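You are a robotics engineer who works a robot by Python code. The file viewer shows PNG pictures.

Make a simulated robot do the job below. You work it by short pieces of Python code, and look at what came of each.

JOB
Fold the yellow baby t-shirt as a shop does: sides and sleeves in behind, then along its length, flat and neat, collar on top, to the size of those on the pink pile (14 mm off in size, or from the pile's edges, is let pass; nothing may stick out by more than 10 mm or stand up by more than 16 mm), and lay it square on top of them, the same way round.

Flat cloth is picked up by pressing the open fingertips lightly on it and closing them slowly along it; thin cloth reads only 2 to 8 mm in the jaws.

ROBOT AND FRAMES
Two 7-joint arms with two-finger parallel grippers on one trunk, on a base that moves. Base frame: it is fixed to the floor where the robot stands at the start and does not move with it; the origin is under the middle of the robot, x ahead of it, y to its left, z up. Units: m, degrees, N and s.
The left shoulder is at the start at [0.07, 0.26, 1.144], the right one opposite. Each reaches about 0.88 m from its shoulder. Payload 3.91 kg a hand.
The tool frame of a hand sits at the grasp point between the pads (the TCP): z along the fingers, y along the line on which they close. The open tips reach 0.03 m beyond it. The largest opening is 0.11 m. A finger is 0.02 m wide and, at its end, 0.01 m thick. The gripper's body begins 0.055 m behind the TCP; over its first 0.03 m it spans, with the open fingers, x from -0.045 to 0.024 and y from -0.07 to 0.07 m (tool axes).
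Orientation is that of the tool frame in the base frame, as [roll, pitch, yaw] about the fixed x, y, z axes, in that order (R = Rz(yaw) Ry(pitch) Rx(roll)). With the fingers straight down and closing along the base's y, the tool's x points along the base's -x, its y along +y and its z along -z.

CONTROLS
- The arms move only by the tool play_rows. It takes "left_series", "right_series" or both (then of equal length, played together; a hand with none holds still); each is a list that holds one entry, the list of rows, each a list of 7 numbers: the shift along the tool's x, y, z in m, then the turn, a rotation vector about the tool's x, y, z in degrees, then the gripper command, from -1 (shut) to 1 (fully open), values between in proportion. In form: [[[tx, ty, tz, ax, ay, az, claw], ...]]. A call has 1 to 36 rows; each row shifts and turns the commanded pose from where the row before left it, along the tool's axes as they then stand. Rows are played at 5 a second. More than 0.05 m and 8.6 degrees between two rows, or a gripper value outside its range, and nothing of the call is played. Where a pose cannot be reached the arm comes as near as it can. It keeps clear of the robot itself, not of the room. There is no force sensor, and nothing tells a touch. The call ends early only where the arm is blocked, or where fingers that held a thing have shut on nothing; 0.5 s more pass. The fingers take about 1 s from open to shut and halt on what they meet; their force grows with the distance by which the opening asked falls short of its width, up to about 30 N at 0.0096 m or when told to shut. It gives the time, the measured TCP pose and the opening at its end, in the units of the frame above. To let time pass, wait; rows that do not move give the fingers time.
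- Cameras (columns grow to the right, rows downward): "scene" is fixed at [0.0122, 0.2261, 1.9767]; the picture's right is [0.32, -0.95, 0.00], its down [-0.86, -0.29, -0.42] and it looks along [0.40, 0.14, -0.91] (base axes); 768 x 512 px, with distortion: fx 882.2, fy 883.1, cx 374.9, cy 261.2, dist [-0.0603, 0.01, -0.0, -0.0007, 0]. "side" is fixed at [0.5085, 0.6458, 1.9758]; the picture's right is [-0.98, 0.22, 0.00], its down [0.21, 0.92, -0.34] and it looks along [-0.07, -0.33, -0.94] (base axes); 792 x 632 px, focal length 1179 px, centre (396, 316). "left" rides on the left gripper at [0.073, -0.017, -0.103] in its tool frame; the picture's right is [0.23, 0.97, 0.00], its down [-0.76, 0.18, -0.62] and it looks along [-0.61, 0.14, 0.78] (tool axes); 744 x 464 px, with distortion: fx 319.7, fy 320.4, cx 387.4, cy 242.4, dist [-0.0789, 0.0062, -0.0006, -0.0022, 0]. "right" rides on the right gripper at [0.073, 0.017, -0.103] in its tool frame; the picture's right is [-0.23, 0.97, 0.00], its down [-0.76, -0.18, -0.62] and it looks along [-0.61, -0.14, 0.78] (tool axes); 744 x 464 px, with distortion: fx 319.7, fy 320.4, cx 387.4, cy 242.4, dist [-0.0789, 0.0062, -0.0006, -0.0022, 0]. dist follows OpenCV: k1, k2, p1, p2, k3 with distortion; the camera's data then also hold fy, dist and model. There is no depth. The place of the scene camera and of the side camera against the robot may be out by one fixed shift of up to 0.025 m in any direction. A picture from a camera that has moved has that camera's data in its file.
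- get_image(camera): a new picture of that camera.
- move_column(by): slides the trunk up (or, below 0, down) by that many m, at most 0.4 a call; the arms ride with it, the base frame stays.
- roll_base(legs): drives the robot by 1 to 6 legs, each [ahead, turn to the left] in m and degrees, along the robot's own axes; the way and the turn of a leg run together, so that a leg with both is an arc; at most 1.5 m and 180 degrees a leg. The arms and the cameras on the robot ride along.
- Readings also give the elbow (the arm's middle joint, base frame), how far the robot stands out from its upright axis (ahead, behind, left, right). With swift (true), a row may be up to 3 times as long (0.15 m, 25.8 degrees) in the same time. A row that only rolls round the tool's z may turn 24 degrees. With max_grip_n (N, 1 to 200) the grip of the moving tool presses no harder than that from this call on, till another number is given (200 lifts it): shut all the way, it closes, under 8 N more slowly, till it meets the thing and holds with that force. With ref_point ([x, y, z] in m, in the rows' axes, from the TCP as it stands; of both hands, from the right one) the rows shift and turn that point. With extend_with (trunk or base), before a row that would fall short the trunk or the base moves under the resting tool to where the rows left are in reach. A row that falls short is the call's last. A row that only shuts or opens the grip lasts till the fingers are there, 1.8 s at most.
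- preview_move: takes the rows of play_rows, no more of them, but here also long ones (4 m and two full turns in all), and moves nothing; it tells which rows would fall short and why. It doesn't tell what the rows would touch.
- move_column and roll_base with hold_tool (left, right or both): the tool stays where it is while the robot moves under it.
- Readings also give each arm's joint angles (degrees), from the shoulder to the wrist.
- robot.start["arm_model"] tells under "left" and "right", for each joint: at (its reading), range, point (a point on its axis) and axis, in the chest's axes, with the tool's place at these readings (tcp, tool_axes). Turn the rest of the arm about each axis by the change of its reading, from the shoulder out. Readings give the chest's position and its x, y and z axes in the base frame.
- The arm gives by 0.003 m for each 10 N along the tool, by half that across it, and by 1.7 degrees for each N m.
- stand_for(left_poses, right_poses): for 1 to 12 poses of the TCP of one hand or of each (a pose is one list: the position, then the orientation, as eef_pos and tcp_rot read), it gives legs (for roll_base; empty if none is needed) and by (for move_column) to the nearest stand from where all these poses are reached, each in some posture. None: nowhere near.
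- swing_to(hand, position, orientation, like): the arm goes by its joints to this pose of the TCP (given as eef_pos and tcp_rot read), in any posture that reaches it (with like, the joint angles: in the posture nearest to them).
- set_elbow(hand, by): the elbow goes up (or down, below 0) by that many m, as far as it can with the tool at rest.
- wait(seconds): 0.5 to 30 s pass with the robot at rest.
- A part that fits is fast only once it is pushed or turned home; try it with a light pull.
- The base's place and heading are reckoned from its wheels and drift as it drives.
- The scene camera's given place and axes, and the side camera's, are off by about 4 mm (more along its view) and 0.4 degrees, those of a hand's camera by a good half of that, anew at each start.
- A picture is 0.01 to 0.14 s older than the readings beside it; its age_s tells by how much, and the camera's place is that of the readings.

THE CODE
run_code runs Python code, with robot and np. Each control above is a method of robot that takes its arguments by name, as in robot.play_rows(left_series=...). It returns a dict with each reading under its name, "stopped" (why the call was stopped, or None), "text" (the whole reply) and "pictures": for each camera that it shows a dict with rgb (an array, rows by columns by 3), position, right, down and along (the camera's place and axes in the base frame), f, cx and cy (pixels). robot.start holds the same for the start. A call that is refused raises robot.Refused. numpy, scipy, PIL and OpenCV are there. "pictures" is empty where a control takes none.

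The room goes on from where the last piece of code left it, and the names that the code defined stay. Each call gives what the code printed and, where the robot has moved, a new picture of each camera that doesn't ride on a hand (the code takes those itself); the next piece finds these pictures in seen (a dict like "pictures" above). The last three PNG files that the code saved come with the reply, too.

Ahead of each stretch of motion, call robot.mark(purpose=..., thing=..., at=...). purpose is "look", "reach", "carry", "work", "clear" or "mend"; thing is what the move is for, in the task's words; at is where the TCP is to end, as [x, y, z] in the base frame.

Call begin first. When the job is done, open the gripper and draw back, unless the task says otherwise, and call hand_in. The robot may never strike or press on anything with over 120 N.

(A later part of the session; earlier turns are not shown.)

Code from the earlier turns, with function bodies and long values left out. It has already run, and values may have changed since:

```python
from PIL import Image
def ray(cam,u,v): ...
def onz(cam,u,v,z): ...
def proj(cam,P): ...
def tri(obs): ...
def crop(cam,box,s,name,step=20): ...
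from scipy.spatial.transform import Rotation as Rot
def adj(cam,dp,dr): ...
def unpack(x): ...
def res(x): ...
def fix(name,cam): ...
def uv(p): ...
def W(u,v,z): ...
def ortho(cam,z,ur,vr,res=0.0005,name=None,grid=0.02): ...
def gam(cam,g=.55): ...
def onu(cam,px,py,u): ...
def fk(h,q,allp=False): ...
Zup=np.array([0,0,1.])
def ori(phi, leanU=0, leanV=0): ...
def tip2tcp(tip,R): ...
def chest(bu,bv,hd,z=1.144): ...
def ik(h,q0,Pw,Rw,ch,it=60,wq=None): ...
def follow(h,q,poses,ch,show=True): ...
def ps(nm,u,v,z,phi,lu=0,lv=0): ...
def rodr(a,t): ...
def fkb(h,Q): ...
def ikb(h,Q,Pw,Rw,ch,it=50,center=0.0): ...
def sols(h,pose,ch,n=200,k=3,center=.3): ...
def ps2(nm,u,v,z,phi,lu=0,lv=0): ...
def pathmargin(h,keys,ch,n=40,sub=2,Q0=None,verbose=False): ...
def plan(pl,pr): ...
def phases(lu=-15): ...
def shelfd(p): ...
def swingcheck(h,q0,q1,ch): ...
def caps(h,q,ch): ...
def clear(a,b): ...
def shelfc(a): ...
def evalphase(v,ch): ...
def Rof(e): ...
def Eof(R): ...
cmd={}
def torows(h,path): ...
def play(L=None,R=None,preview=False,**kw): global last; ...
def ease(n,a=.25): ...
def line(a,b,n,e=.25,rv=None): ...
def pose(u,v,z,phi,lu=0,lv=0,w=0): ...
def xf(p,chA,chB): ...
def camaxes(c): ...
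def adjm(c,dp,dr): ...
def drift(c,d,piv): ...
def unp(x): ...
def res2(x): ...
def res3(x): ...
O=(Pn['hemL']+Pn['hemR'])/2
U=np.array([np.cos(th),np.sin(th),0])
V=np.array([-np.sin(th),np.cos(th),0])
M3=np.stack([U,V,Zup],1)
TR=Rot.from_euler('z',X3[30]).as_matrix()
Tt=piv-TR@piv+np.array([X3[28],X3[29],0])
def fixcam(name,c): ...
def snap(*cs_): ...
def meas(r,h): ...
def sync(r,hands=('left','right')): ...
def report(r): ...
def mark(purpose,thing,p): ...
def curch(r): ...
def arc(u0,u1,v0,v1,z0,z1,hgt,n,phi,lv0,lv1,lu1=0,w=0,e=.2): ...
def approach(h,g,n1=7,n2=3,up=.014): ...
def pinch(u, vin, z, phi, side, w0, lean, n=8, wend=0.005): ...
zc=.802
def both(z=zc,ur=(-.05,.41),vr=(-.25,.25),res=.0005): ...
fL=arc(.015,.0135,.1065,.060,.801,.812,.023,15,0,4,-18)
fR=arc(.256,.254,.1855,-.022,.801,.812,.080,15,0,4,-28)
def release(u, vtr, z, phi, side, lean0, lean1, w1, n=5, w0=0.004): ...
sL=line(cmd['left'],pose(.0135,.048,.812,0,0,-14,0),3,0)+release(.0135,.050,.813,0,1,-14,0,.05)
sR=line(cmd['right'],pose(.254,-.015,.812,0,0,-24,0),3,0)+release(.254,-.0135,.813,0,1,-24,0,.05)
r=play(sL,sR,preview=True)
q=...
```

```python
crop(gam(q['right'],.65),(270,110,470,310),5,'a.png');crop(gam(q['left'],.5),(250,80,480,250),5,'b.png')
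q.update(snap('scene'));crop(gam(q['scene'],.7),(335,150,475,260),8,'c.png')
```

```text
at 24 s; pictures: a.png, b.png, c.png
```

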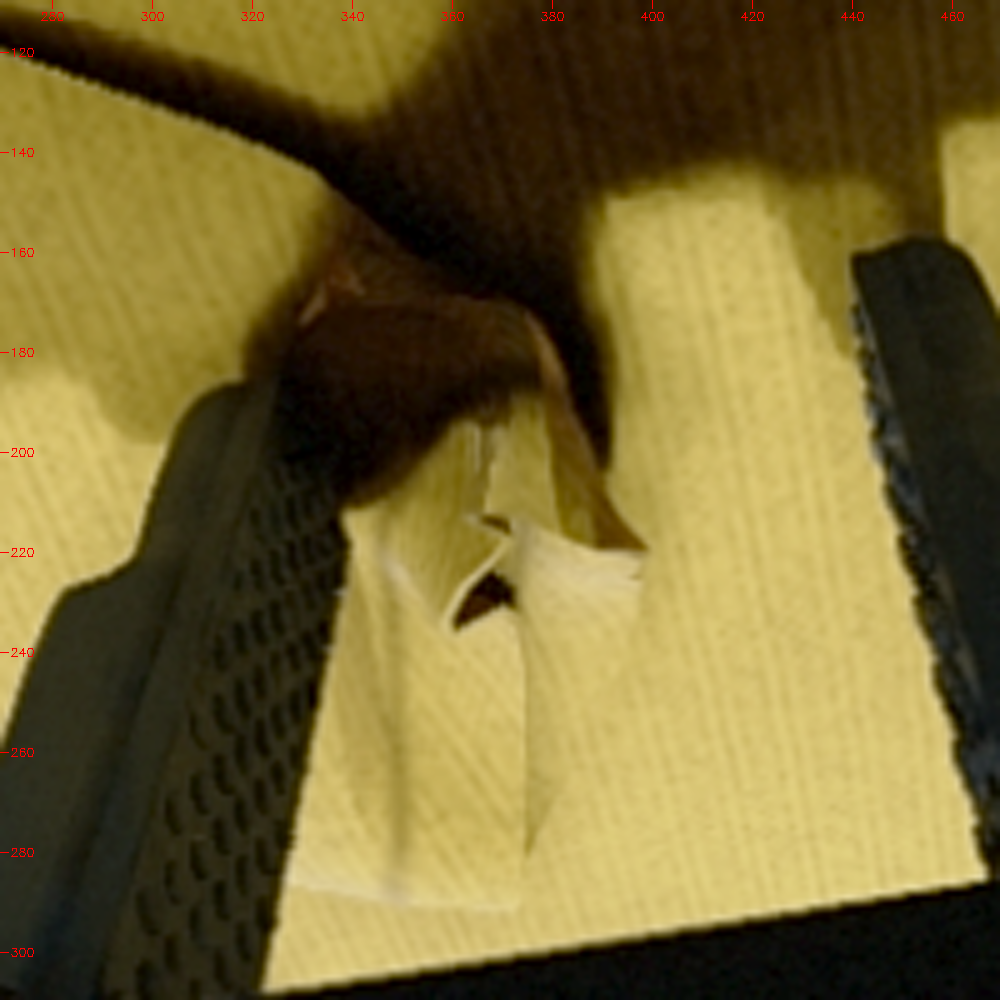

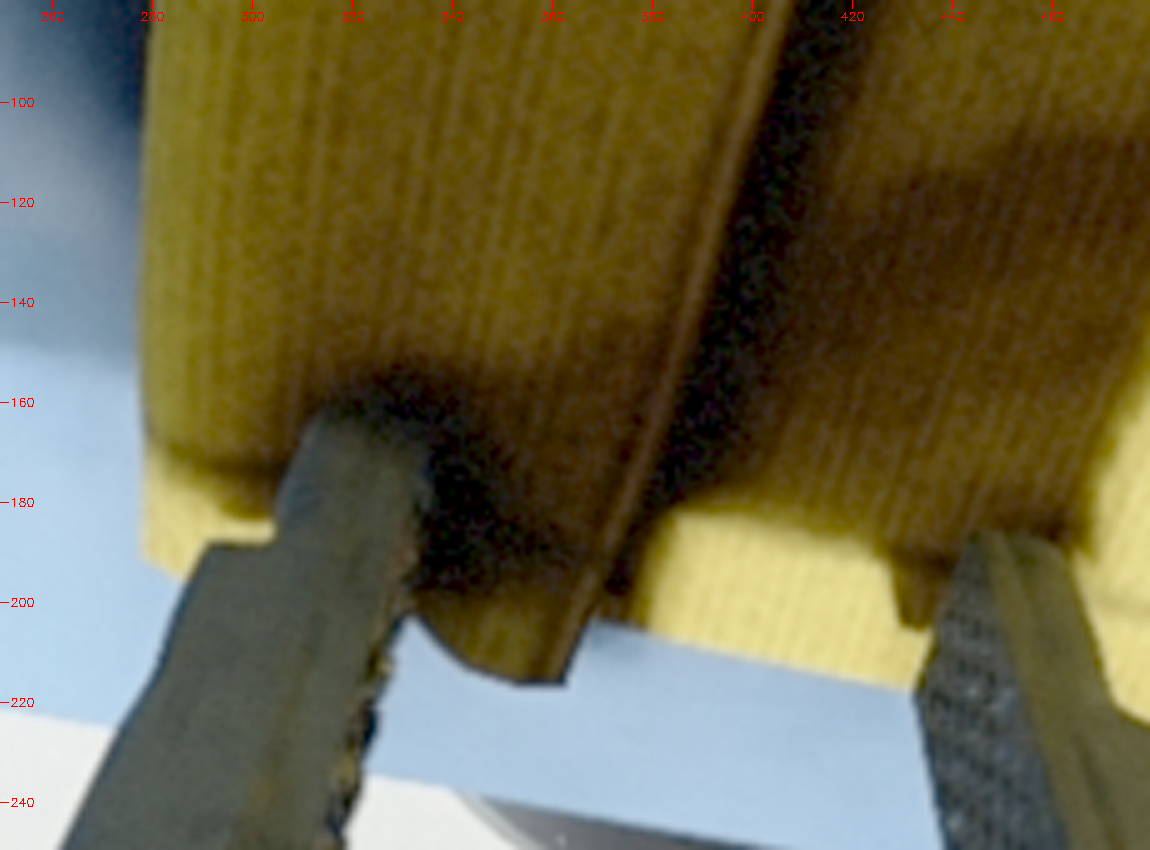

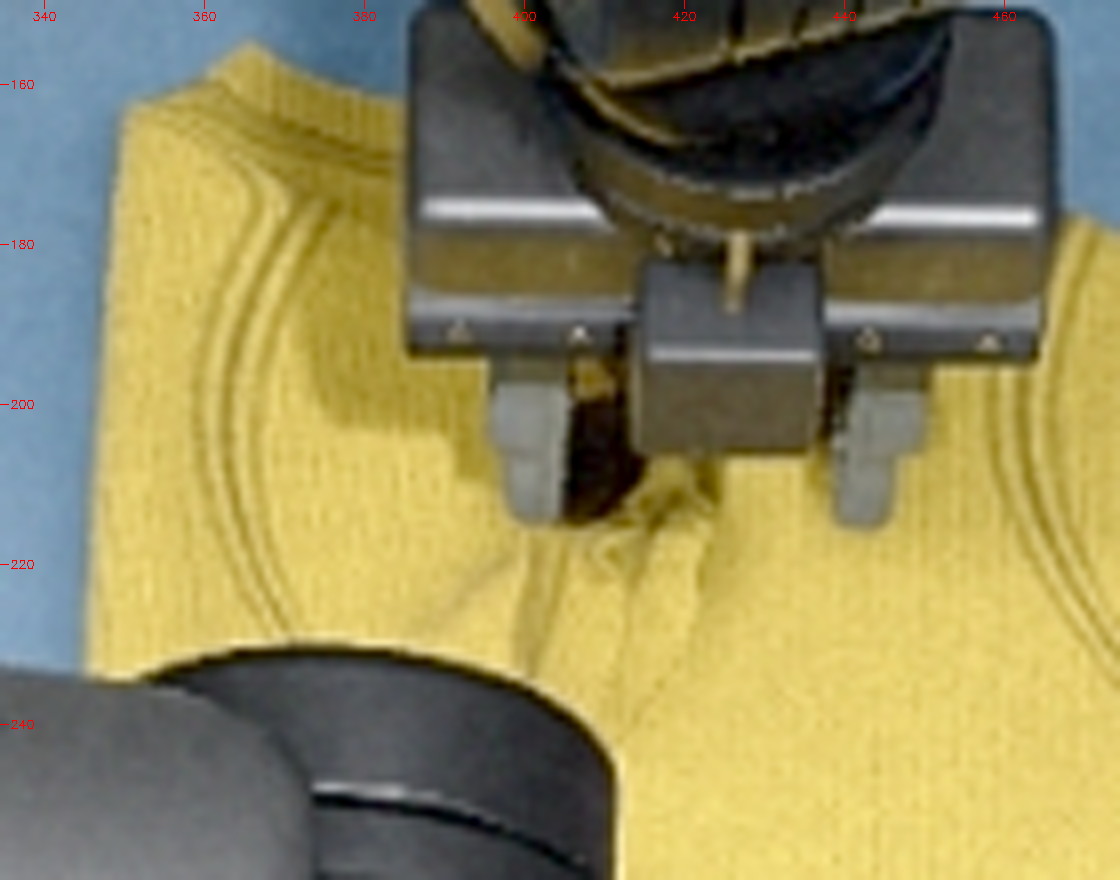

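```python
for a,b in [((361,235),(410,219)),((398,219),(423,214)),((371,215),(415,211)),((374,282),(412,238)),((333,145),(400,190))]:
    p,e=tri([(q['right'],*a),(q['scene'],*b)]);print(np.round(uv(p)*1000,1),e)
# height of the loop at the shoulder and of the raised hem edge
for a,c in [((76,73),'right'),((90,66),'right'),((92,84),'right')]: print(np.round(uv(onu(q[c],*a,.333))*1000,1))
print('hem corner',np.round(uv(onu(q['left'],362,216,-.002))*1000,1),'base hem',np.round(uv(onu(q['left'],400,210,-.002))*1000,1),'crest',np.round(uv(onu(q['left'],278,190,-.001))*1000,1))
```

```text
[234.  -20.2 814.6] [0.7, 0.7]
[241.1 -39.9 817.4] [1.2, 1.2]
[246.  -28.1 817.2] [1.3, 1.3]
[202.3 -20.8 816.6] [1.5, 1.5]
[281.7 -13.1 811.1] [8.9, 8.9]
[333.   57.2 821.2]
[333.   47.6 824. ]
[333.  191.7 672.6]
hem corner [ -2.   34.7 813.5] base hem [ -2.   14.8 801. ] crest [ -1.   78.  806.1]
at 24 s; pictures: none, as the robot has not moved
```

```python
def spline(keys,n,e=.2):
    # smooth path through key poses (first is the start)
    from scipy.interpolate import PchipInterpolator
    Ps=np.array([k[0] for k in keys]);R0=keys[0][1];rv=[np.zeros(3)]
    for a,b in zip(keys[:-1],keys[1:]): rv.append(Rot.from_matrix(b[1]@R0.T).as_rotvec())
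    rv=np.array(rv);d=np.linalg.norm(np.diff(Ps,axis=0),axis=1)+.25*np.linalg.norm(np.diff(rv,axis=0),axis=1)+.015
    t=np.r_[0,np.cumsum(d)];t/=t[-1];f=PchipInterpolator(t,np.c_[(Ps-O)@M3,rv,[k[2] for k in keys]])
    return [(O+M3@x[:3],Rot.from_rotvec(x[3:6]).as_matrix()@R0,float(x[6])) for x in f(ease(n,e))]
uL=spline([cmd['left'],pose(.0135,.024,.84,0,0,0,.048),pose(.03,.015,.885,10,0,0,.036)],5)
uR=spline([cmd['right'],pose(.254,-.040,.84,0,0,0,.048),pose(.235,-.04,.885,10,0,0,.038)],5)
r=play(uL,uR,preview=True)
if 'every row' in r['text']:
    mark('clear','yellow t-shirt, left side',uR[-1])
    play(uL,uR)
    q=snap('left','right','side','scene')
    for c in('left','right'): Image.fromarray(gam(q[c],.7)['rgb']).save(c+'.png')
    ortho(q['side'],.806,(-.05,.41),(-.23,.15),.0004,'a.png')
```

```text
every row is in reach
t 25.1 stopped None chest z 1.1437
left tip [ 30.5  15.7 885.3] off [0.5 0.8 0.3] ang [-0.2 -0.   0.2] open 0.0359 q [112.1, -11.0, -104.8, 113.4, -63.9, 12.4, 13.0] el [-0.03  0.23  1.27]
right tip [234.8 -40.2 884.6] off [-0.2 -0.2 -0.4] ang [ 0.  -0.1 -0.1] open 0.0376 q [110.8, 28.0, -115.4, 111.1, -69.3, 11.6, 12.9] el [ 0.26 -0.26  1.26]
at 25 s; pictures: scene, side, left.png, right.png, a.png
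```

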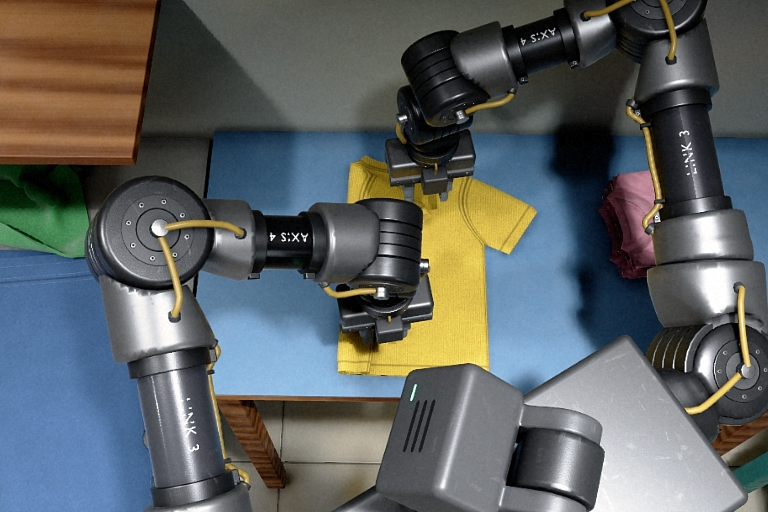

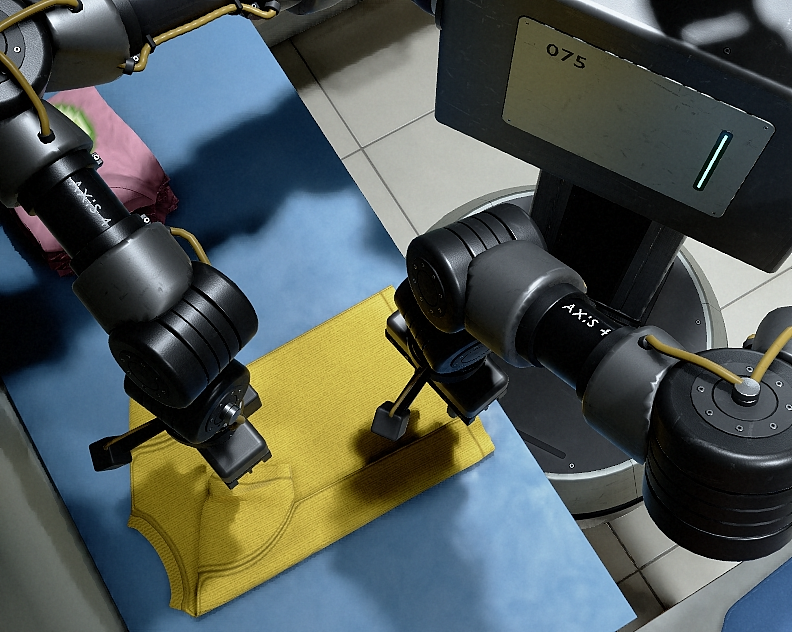

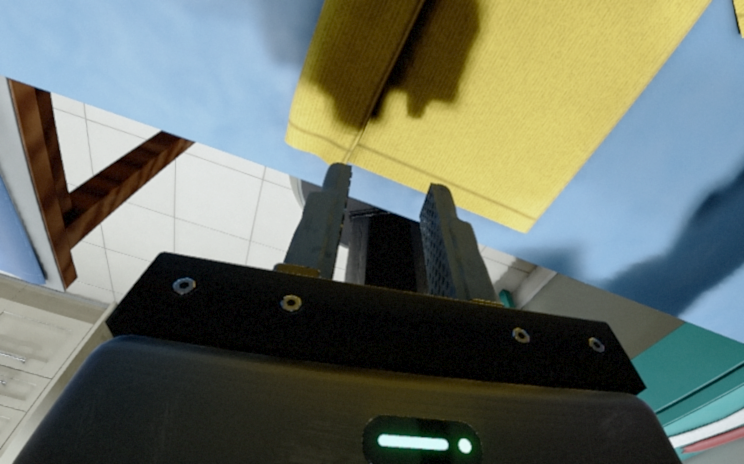

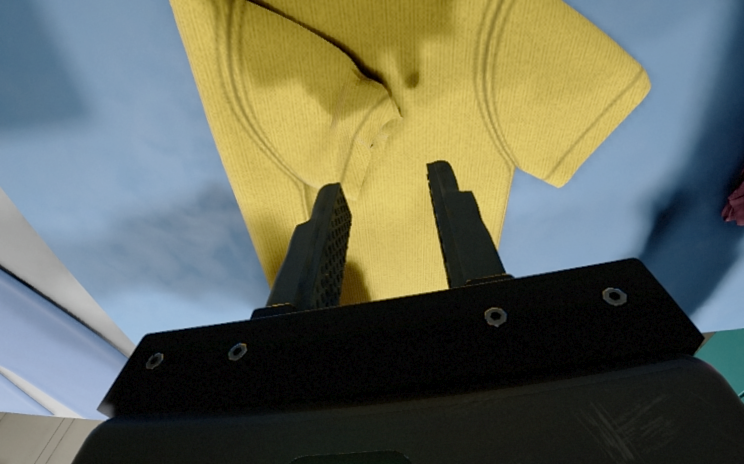

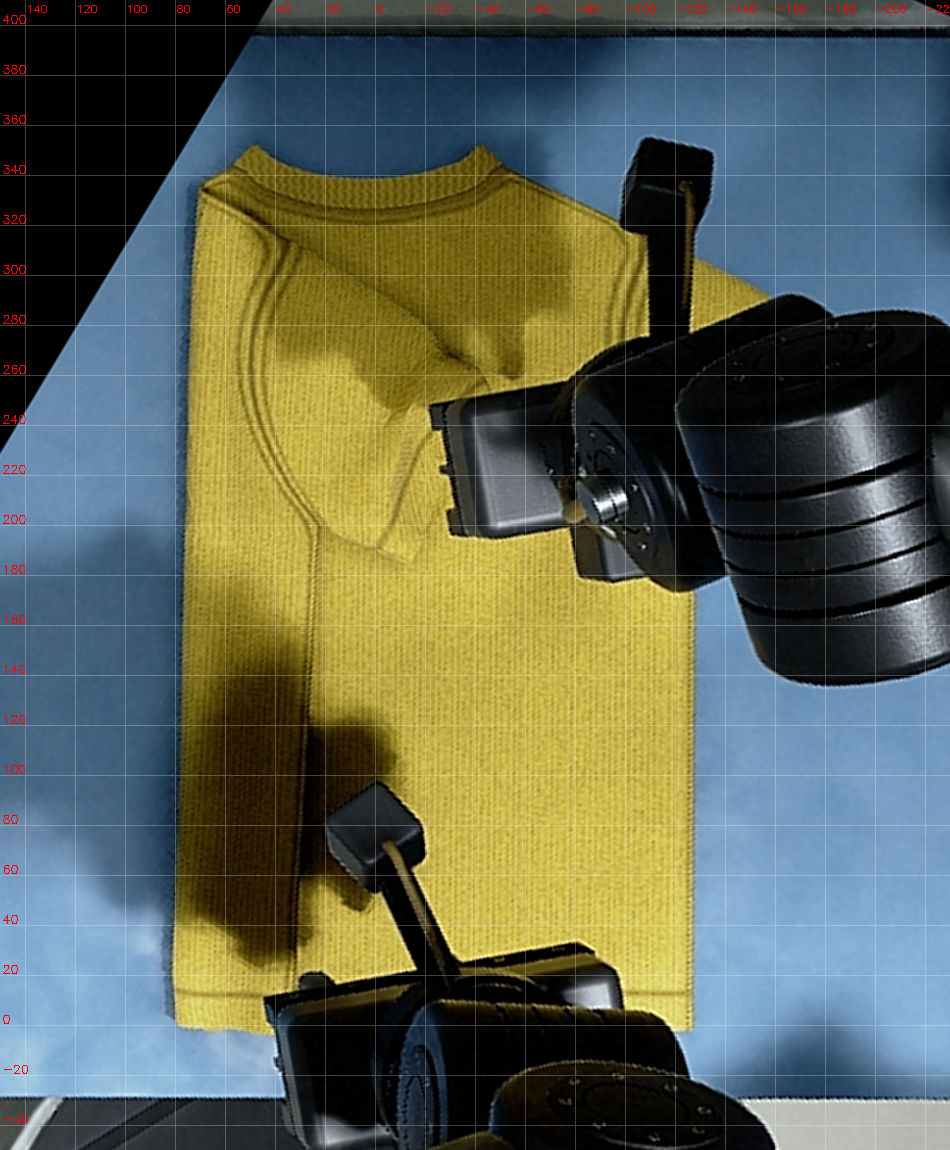

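```python
q_pre=q
mark('reach','yellow t-shirt, right sleeve and hem corner',pose(.231,-.236,.885,0))
r=robot.roll_base(legs=[[0,-21]]);last=r;sync(r);report(r);print(r['robot x, y, heading'])
q=snap('left','right','side','scene')
ortho(q['right'],zc,(.13,.33),(-.26,.02),.0003,'a.png',.01);ortho(q['left'],zc,(-.05,.14),(-.18,.12),.0003,'b.png',.01);
ortho(q['side'],zc,(-.05,.41),(-.23,.15),.0004,'c.png');
```

```text
t 26.7 stopped None chest z 1.1437
left tip [  58.9 -112.5  884.8] off [0. 0. 0.] ang [0. 0. 0.] open 0.0359 q [112.0, -11.1, -104.9, 113.3, -63.9, 12.4, 12.9] el [0.08 0.11 1.27]
right tip [ 228.6 -239.1  884.8] off [0. 0. 0.] ang [0. 0. 0.] open 0.0376 q [110.8, 28.1, -115.3, 111.1, -69.4, 11.7, 12.9] el [ 0.17 -0.46  1.26]
[0.1131, 0.1102, 30.1]
at 27 s; pictures: scene, side, a.png, b.png, c.png
```

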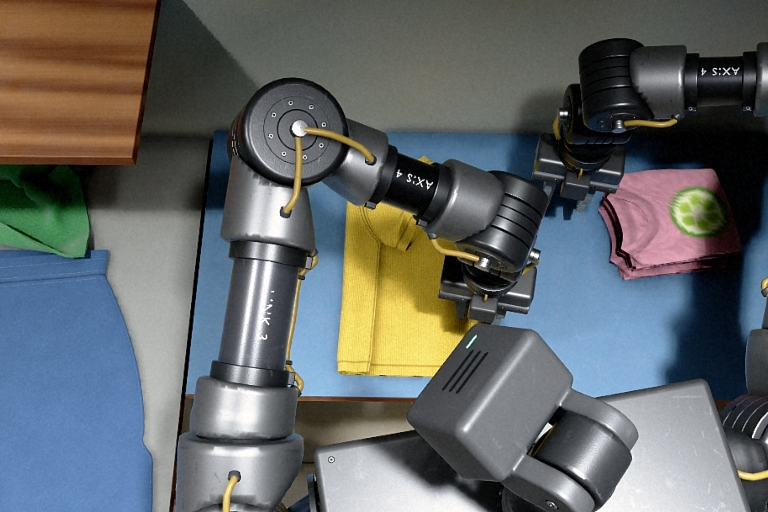

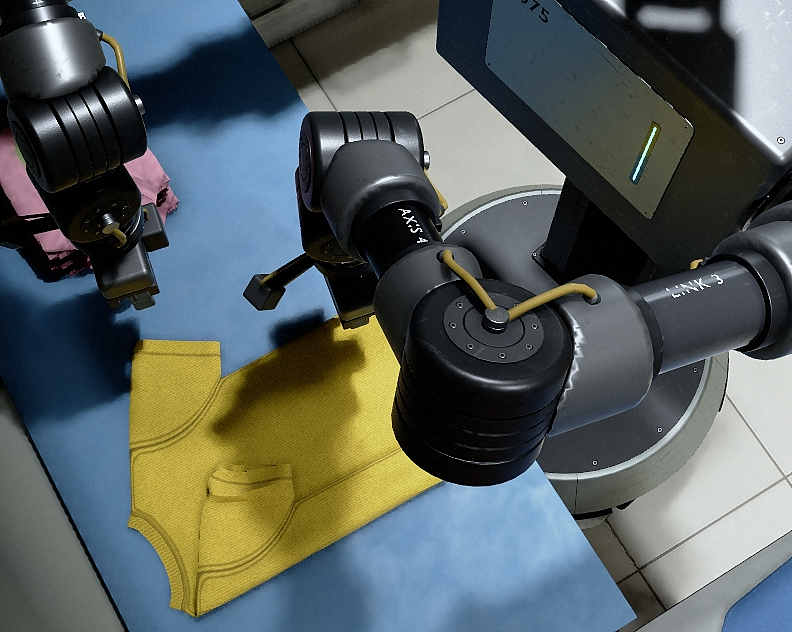

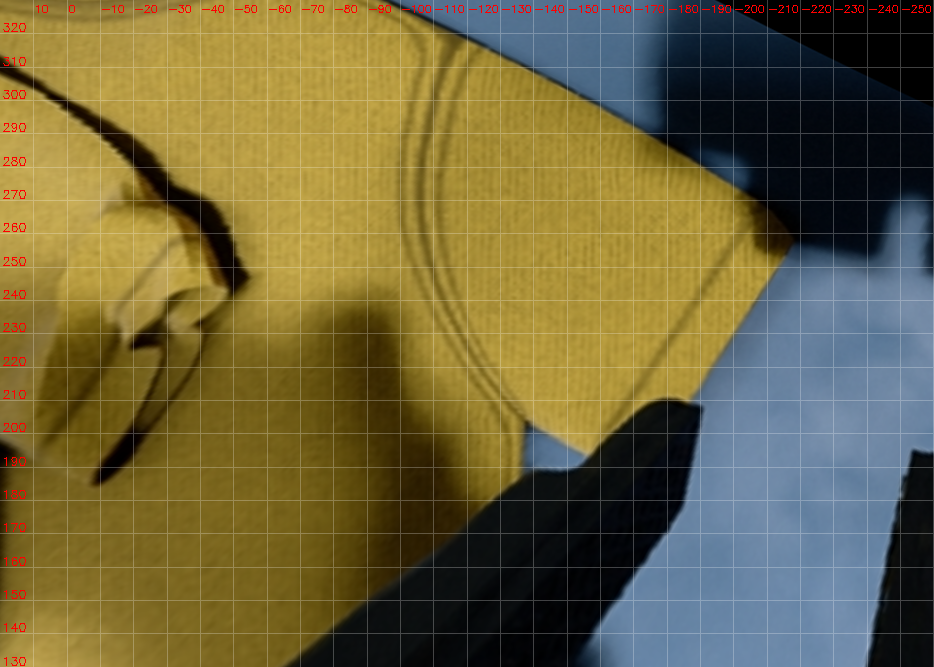

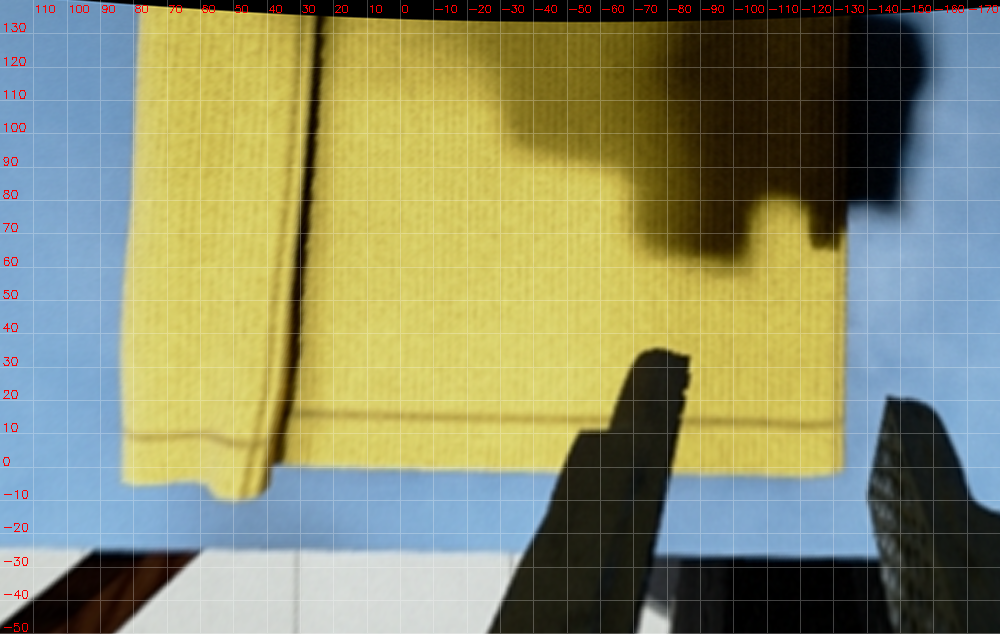

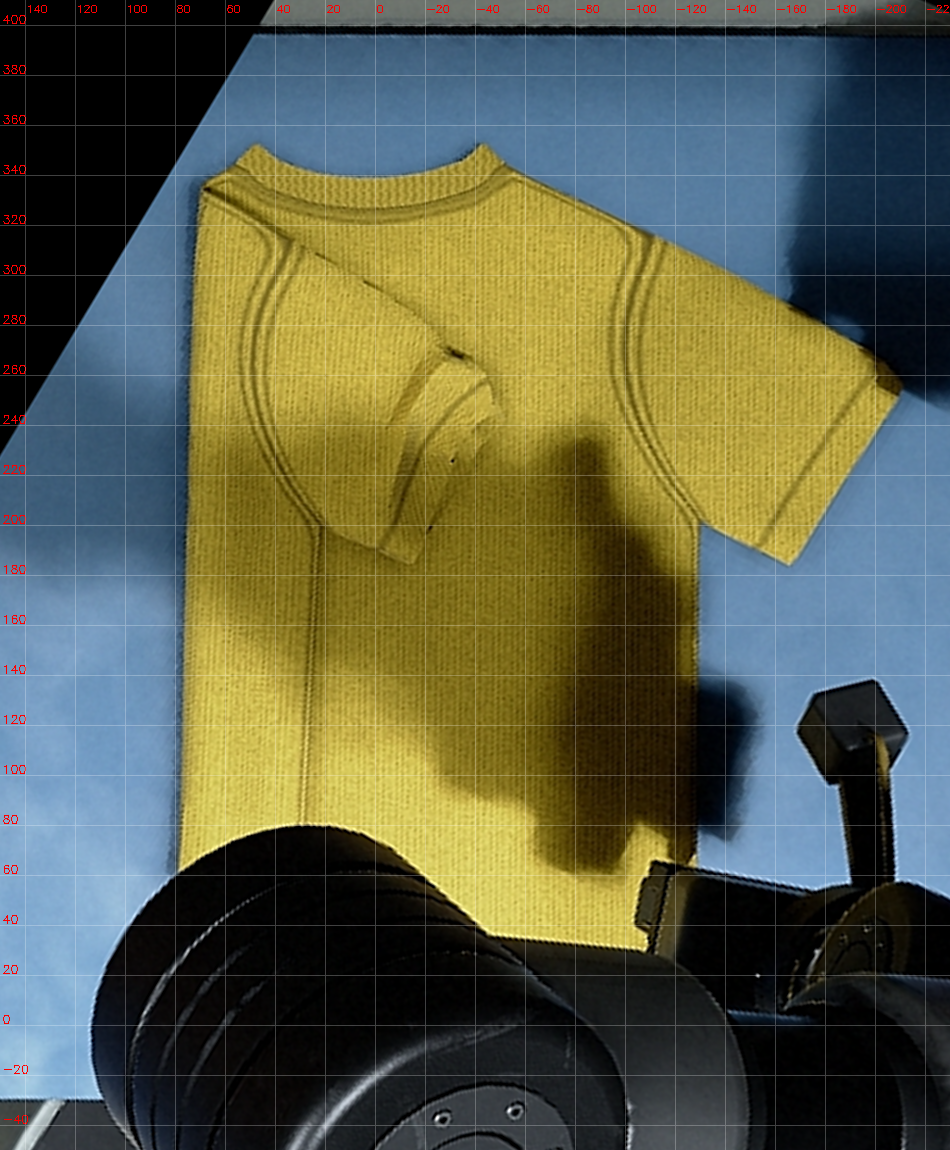

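```python
def redrift(deg,du,dv):
    global TR,Tt
    c=curch(last)[0].copy();c[2]=0;Rz=Rot.from_euler('z',deg,degrees=True).as_matrix()
    Tt=Rz@(Tt-c)+c+du*U+dv*V;TR=Rz@TR;sync(last)
redrift(.5,-.001,.0032)
cL=pinch(.0125,-.097,.800,0,-1,.036,3);cR=pinch(.252,-.182,.800,0,-1,.035,3)
def down(h,g,n1=6,up=.014,n2=3):
    a=(g[0]+Zup*up,g[1],g[2]);return line(cmd[h],a,n1,.3)+line(a,g,n2,0)
aL=down('left',cL[0],5)+cL;aR=down('right',cR[0],5)+cR
fL=arc(.0125,.0125,-.0995,-.036,.801,.812,.026,15,0,-3,20);fR=arc(.252,.252,-.1845,.012,.801,.823,.075,15,0,-3,12)
r=play(aL+fL,aR+fR,preview=True)
if 'every row' in r['text']:
    mark('reach','yellow t-shirt, right sleeve and hem corner',cR[-1])
    play(aL,aR)
    q=snap('left','right','side','scene')
    crop(gam(q['left'],.55),(230,60,560,290),3,'a.png');crop(gam(q['right'],.5),(230,60,560,290),3,'b.png')
    ortho(q['side'],.806,(-.05,.41),(-.23,.15),.0004,'c.png');
```

```text
every row is in reach
t 31.0 stopped None chest z 1.1437
left tip [  12.1 -100.4  801.9] off [-0.6 -1.   2.1] ang [ 0.2 -0.4  0. ] open 0.0035 q [102.1, -17.5, -111.6, 116.7, -65.3, 0.9, 31.0] el [0.09 0.08 1.21]
right tip [ 252.2 -184.4  802.1] off [0.1 0.1 2.3] ang [ 0.  -0.2  0.1] open 0.0025 q [99.9, 21.9, -117.2, 99.3, -62.4, 5.4, -2.7] el [ 0.19 -0.41  1.19]
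at 31 s; pictures: scene, side, a.png, b.png, c.png
```

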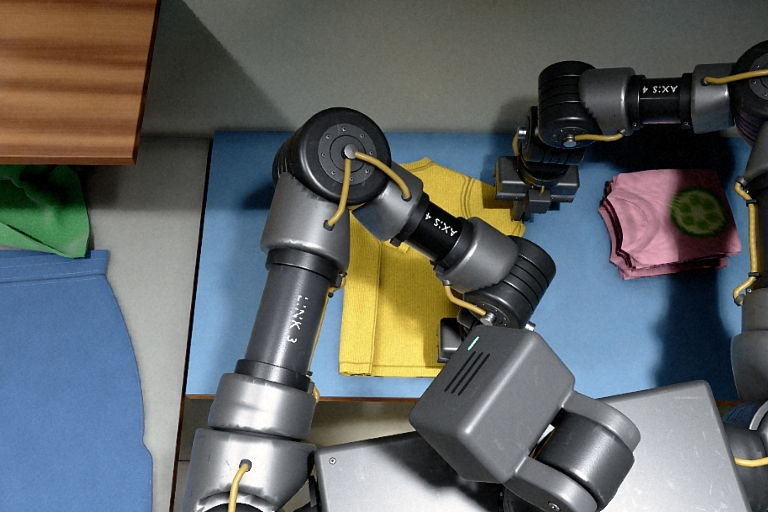

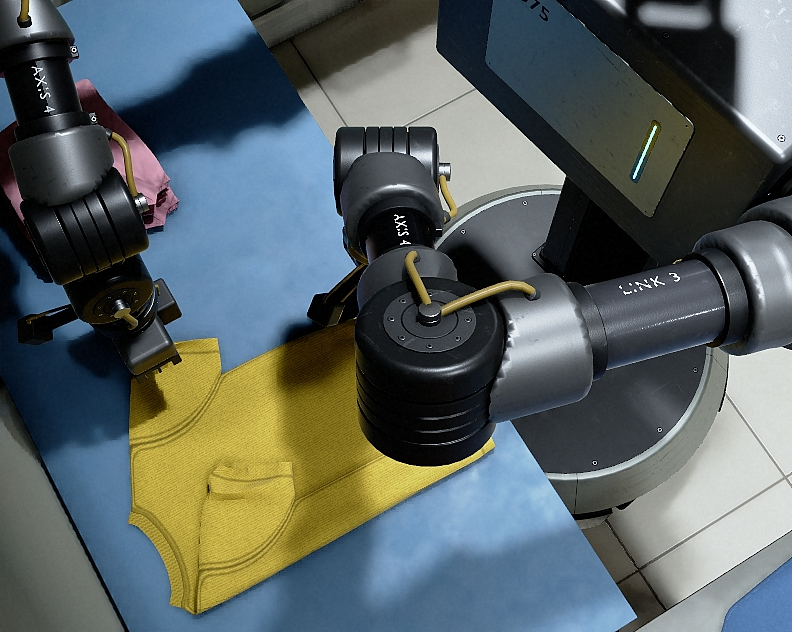

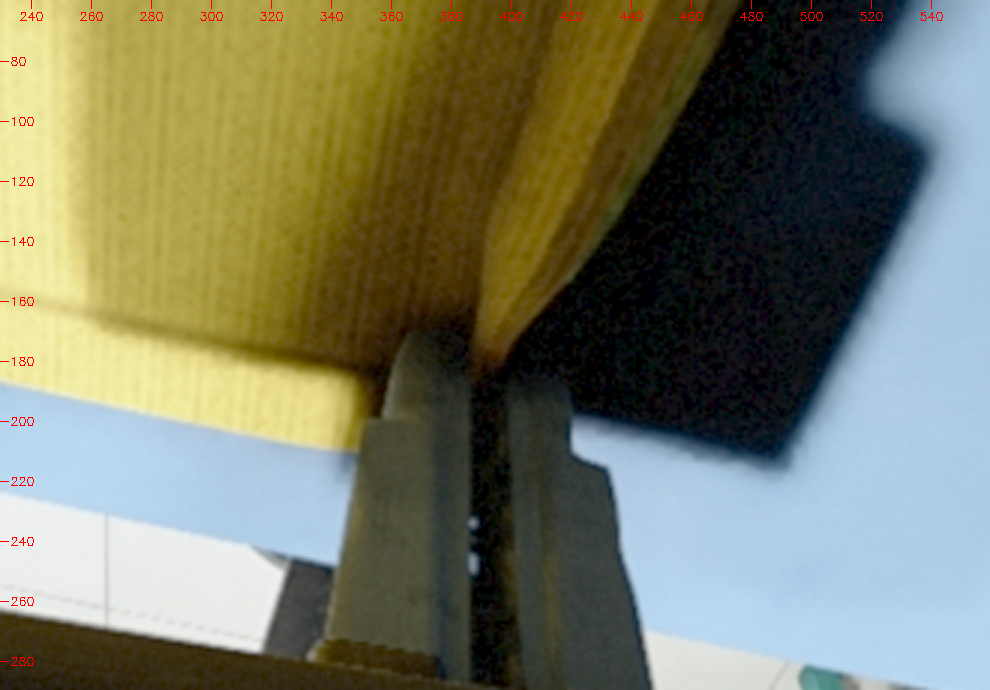

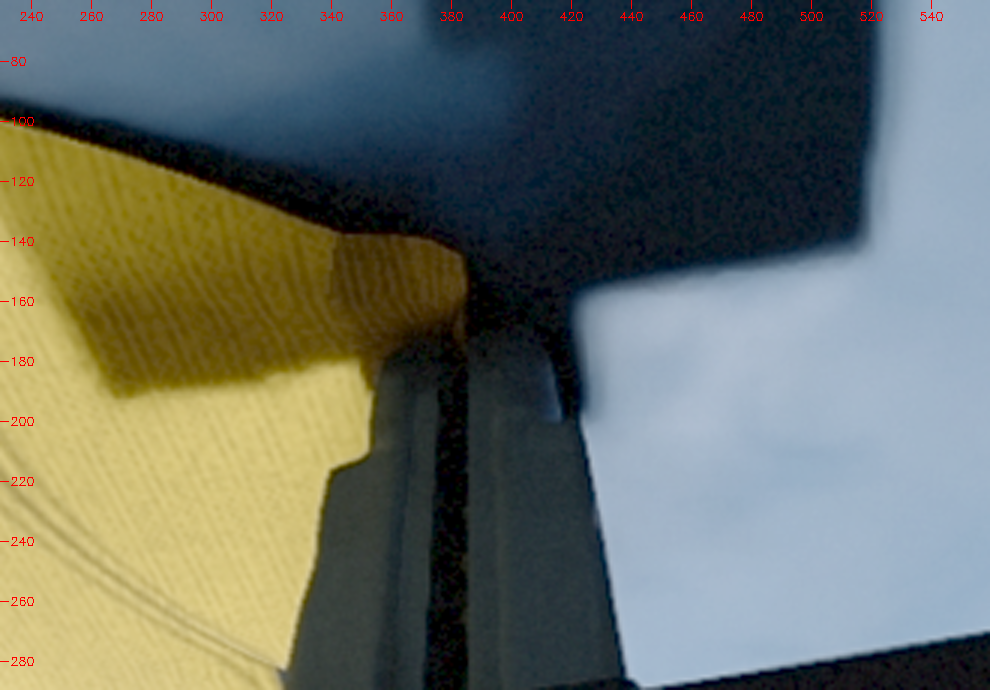

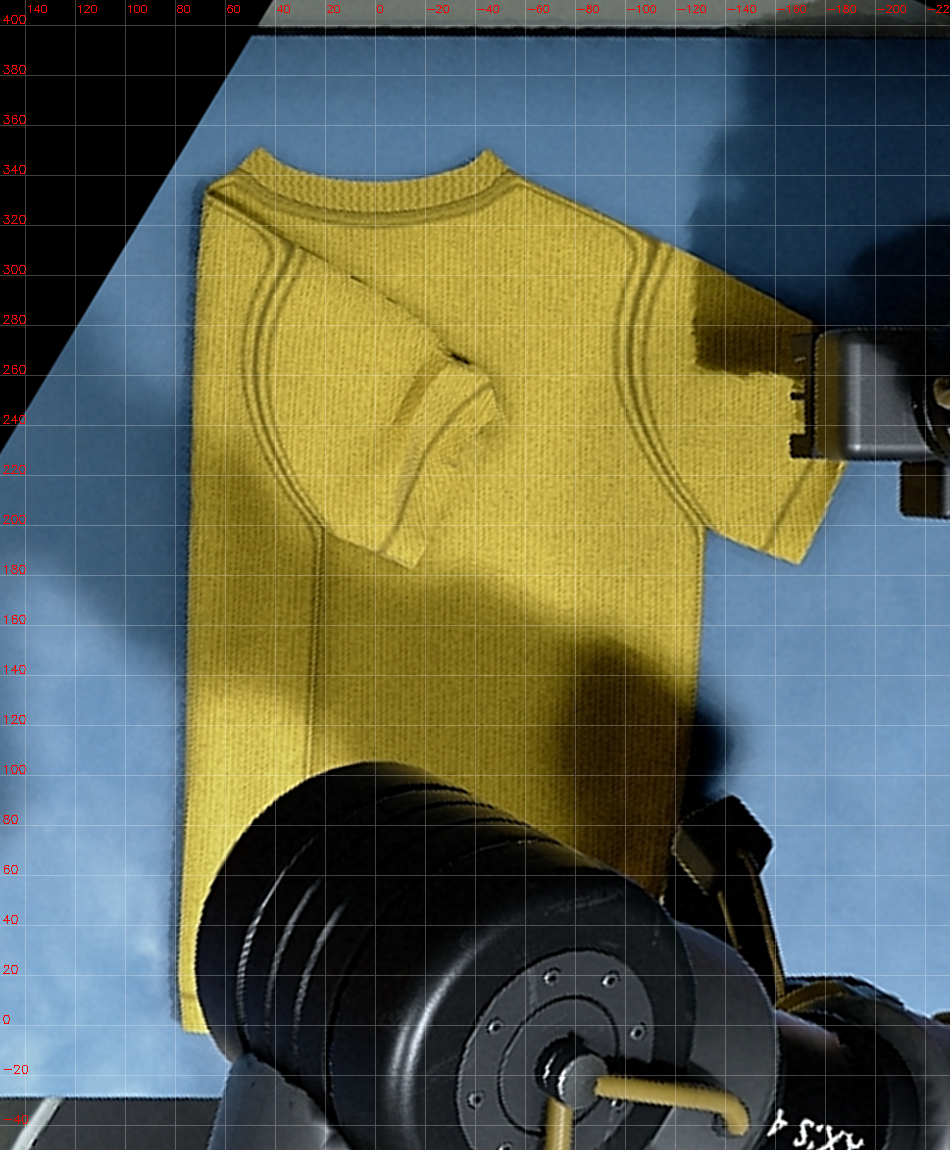

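```python
fL=arc(.0125,.0115,-.0995,-.040,.801,.813,.026,15,0,-3,18);fR=arc(.252,.251,-.1845,.018,.801,.824,.072,15,0,-3,12)
r=play(fL,fR,preview=True)
if 'every row' in r['text']:
    mark('work','yellow t-shirt: fold right side and sleeve in',fR[-1])
    play(fL,fR)
    q=snap('left','right','side','scene')
    ortho(q['scene'],.806,(-.05,.41),(-.15,.15),.0004,'a.png');ortho(q['side'],.806,(-.05,.41),(-.15,.15),.0004,'b.png')
    Image.fromarray(np.vstack([gam(q[c],.7)['rgb'] for c in('left','right')])).save('c.png')
```

```text
right hand would fall short: row 14 (row 14: joint 2, 5 at its end (1 is at the shoulder); short by 0.01 m and 1.0 degrees; no clear posture reaches the last pose from here; it does with the base 0.1 m ahead and 0.0 to the left and the trunk moved by 0.15; it does with the tool turned by [14.0, 5.0, 0.0] degrees about the base axes; with extend_with the robot looks for a place from which the rows are in reach)
at 31 s; pictures: scene, side
```

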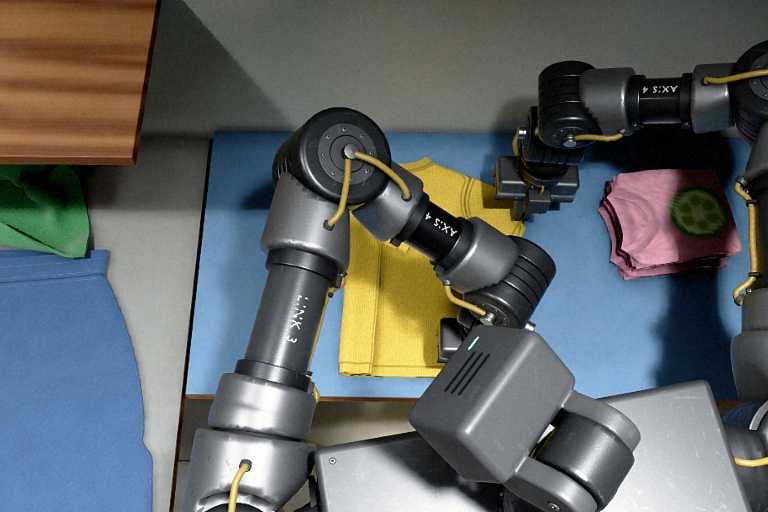

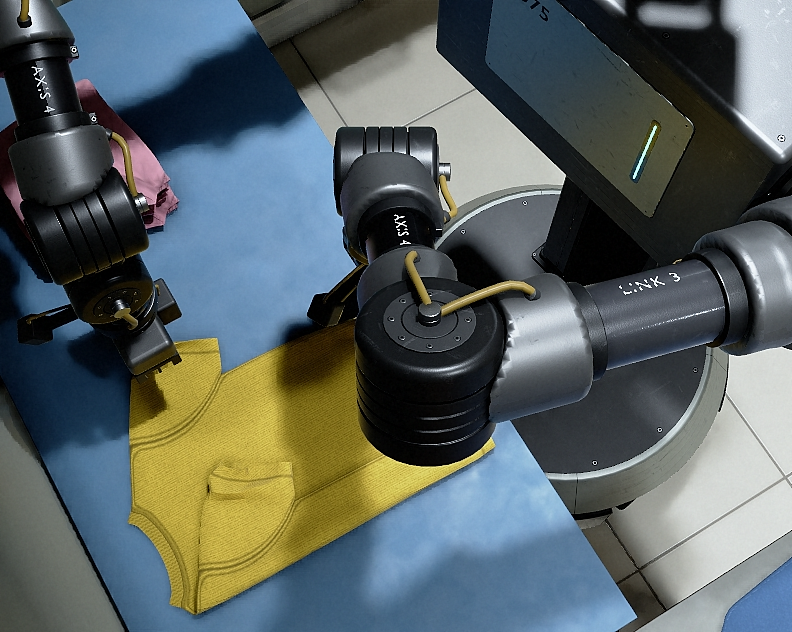

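```python
fL=arc(.0125,.0115,-.0995,-.040,.801,.813,.026,15,0,-3,18);fR=arc(.252,.251,-.1845,.018,.801,.824,.072,15,0,-3,4,-4)
r=play(fL,fR,preview=True)
if 'every row' in r['text']:
    mark('work','yellow t-shirt: fold right side and sleeve in',fR[-1])
    play(fL,fR)
    q=snap('left','right','side','scene')
    ortho(q['scene'],.806,(-.05,.41),(-.15,.15),.0004,'a.png');ortho(q['side'],.806,(-.05,.41),(-.15,.15),.0004,'b.png')
    Image.fromarray(np.vstack([gam(q[c],.7)['rgb'] for c in('left','right')])).save('c.png')
```

```text
every row is in reach
t 34.4 stopped None chest z 1.1434
left tip [ 12.  -40.  812.9] off [ 0.5 -0.1 -0. ] ang [0.2 0.  0. ] open 0.0035 q [96.2, 10.5, -110.6, 133.3, -54.1, -14.2, 16.0] el [0.08 0.26 1.17]
right tip [251.8  18.  824.2] off [ 0.7 -0.1  0.2] ang [ 0.1 -0.2 -0. ] open 0.0025 q [100.6, -14.8, -119.4, 64.3, -68.9, 18.6, 1.0] el [ 0.15 -0.17  1.19]
at 34 s; pictures: scene, side, a.png, b.png, c.png
```

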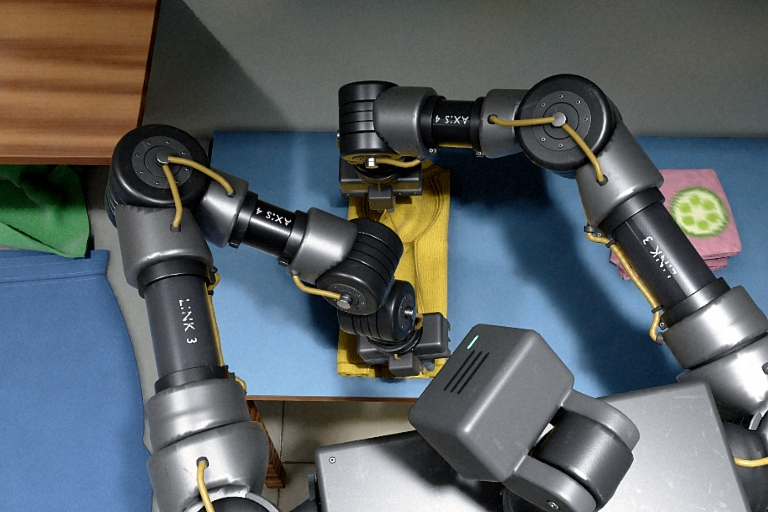

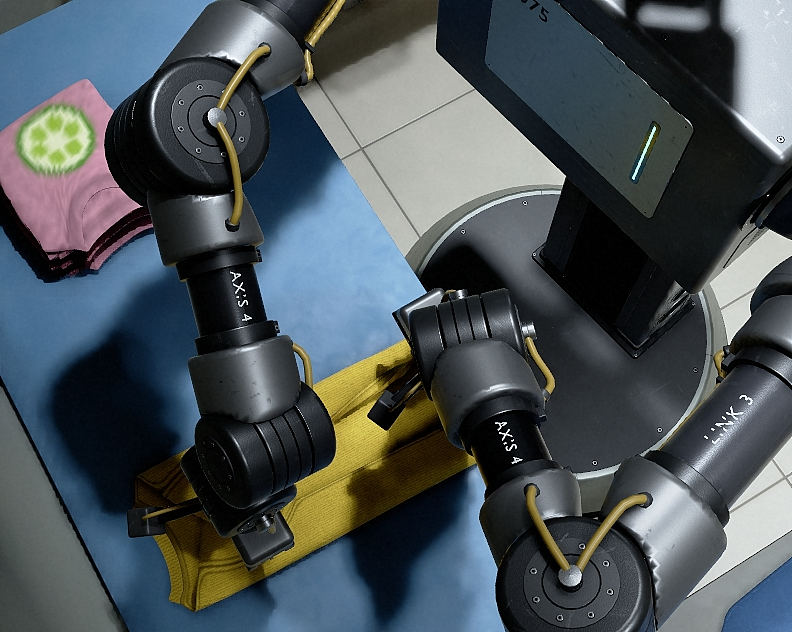

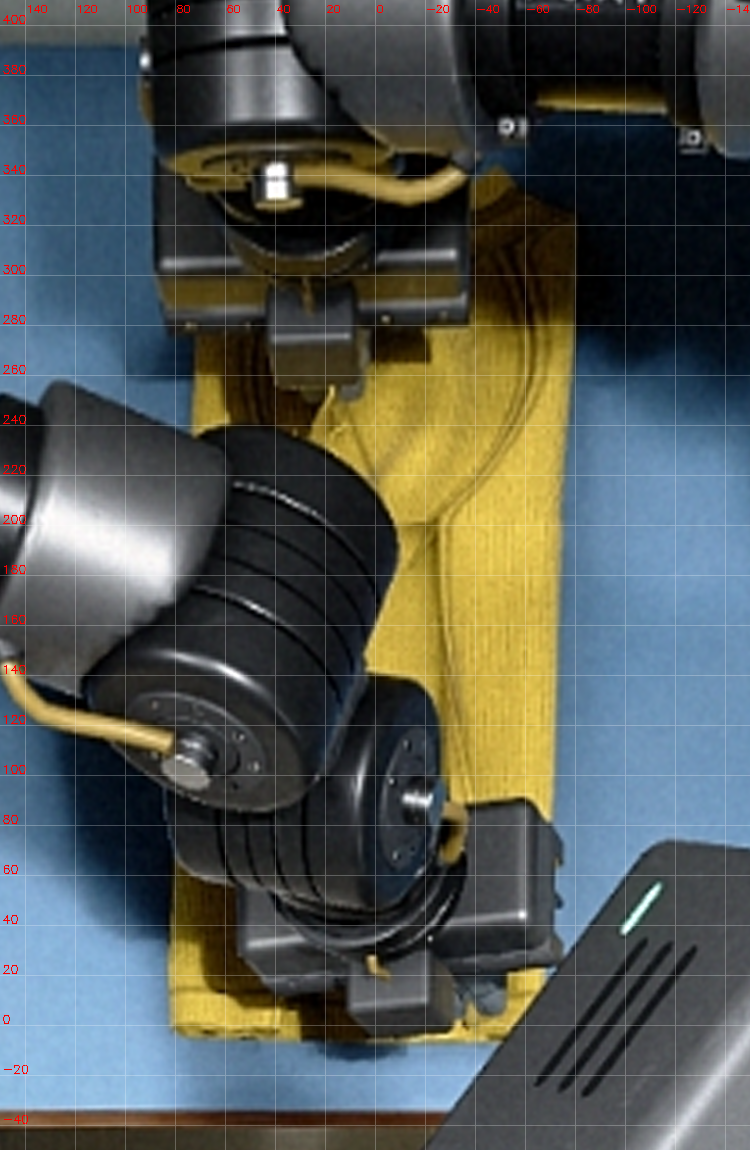

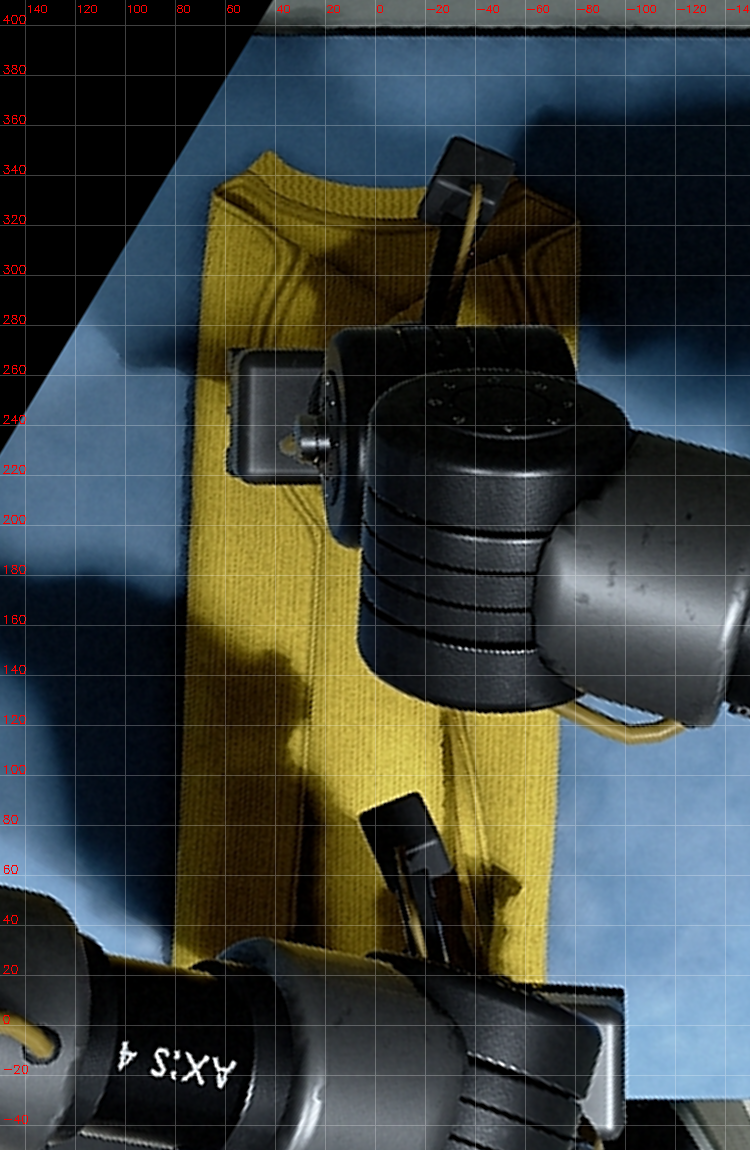

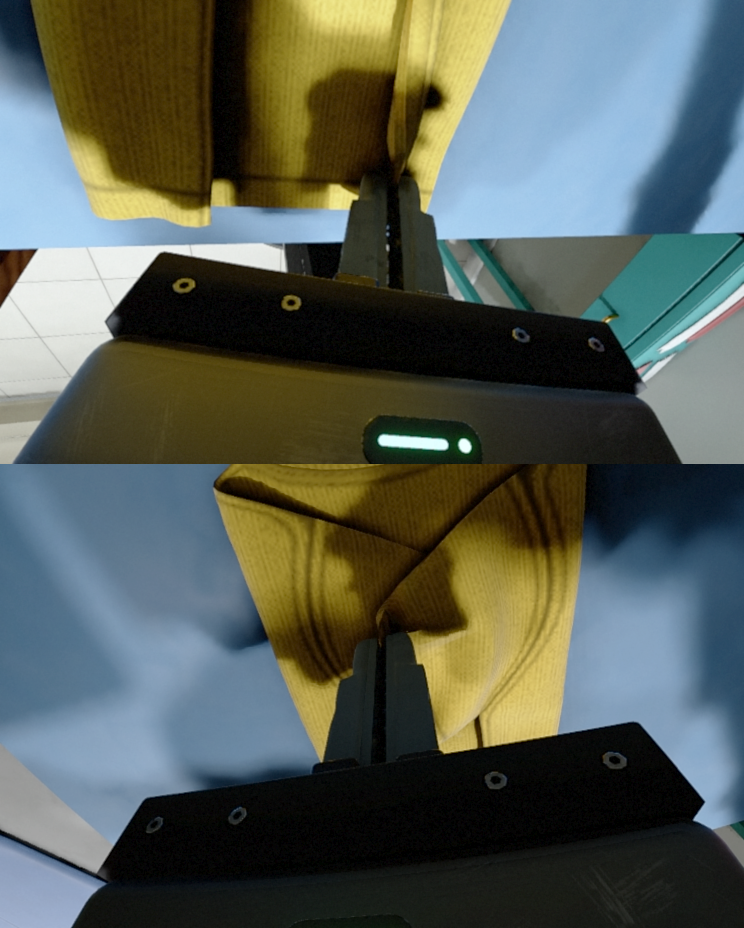

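```python
def release2(u,vtr,z,side,lean0,lean1,w1,lu,n=5,w0=.004):
    out=[]
    for s_ in np.linspace(0,1,n+1)[1:]:
        w=w0+(w1-w0)*s_;ln=lean0+(lean1-lean0)*min(1,s_*1.25);a=np.radians(ln)
        out.append(pose(u,vtr-side*w/2*np.cos(a),z+side*w/2*np.sin(a),0,lu,ln,w))
    return out
sL=line(cmd['left'],pose(.0115,-.035,.812,0,0,17,0),2,0)+release2(.0115,-.0365,.813,-1,17,0,.046,0)
sR=line(cmd['right'],pose(.251,.025,.822,0,-4,3,0),2,0)+release2(.251,.0235,.822,-1,3,-3,.04,-4)
sL+=spline([sL[-1],pose(.0115,-.012,.84,0,0,0,.046),pose(.015,.02,.89,15,0,2,.04)],5)
sR+=spline([sR[-1],pose(.249,.043,.85,0,-4,-3,.04),pose(.215,.0,.90,-15,-4,-3,.04)],5)
r=play(sL,sR,preview=True)
if 'every row' in r['text']:
    mark('work','yellow t-shirt: lay right side down',sR[6])
    play(sL,sR)
    q=snap('left','right','side','scene')
    ortho(q['scene'],.806,(-.05,.41),(-.15,.15),.0004,'a.png');ortho(q['side'],.806,(-.05,.41),(-.15,.15),.0004,'b.png')
    Image.fromarray(np.vstack([gam(q[c],.7)['rgb'] for c in('left','right')])).save('c.png')
```

```text
every row is in reach
t 37.3 stopped None chest z 1.1441
left tip [ 15.1  19.5 889.9] off [ 0.1 -0.4 -0.1] ang [-0.2 -0.1  0. ] open 0.0406 q [112.8, 8.3, -106.7, 137.4, -62.8, 4.9, 41.4] el [0.06 0.24 1.28]
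right tip [215.8  -0.5 900.5] off [ 0.8 -0.6  0.5] ang [0.1 0.1 0. ] open 0.0404 q [108.8, -3.1, -109.4, 87.4, -68.0, 15.1, 27.1] el [ 0.16 -0.25  1.26]
at 37 s; pictures: scene, side, a.png, b.png, c.png
```

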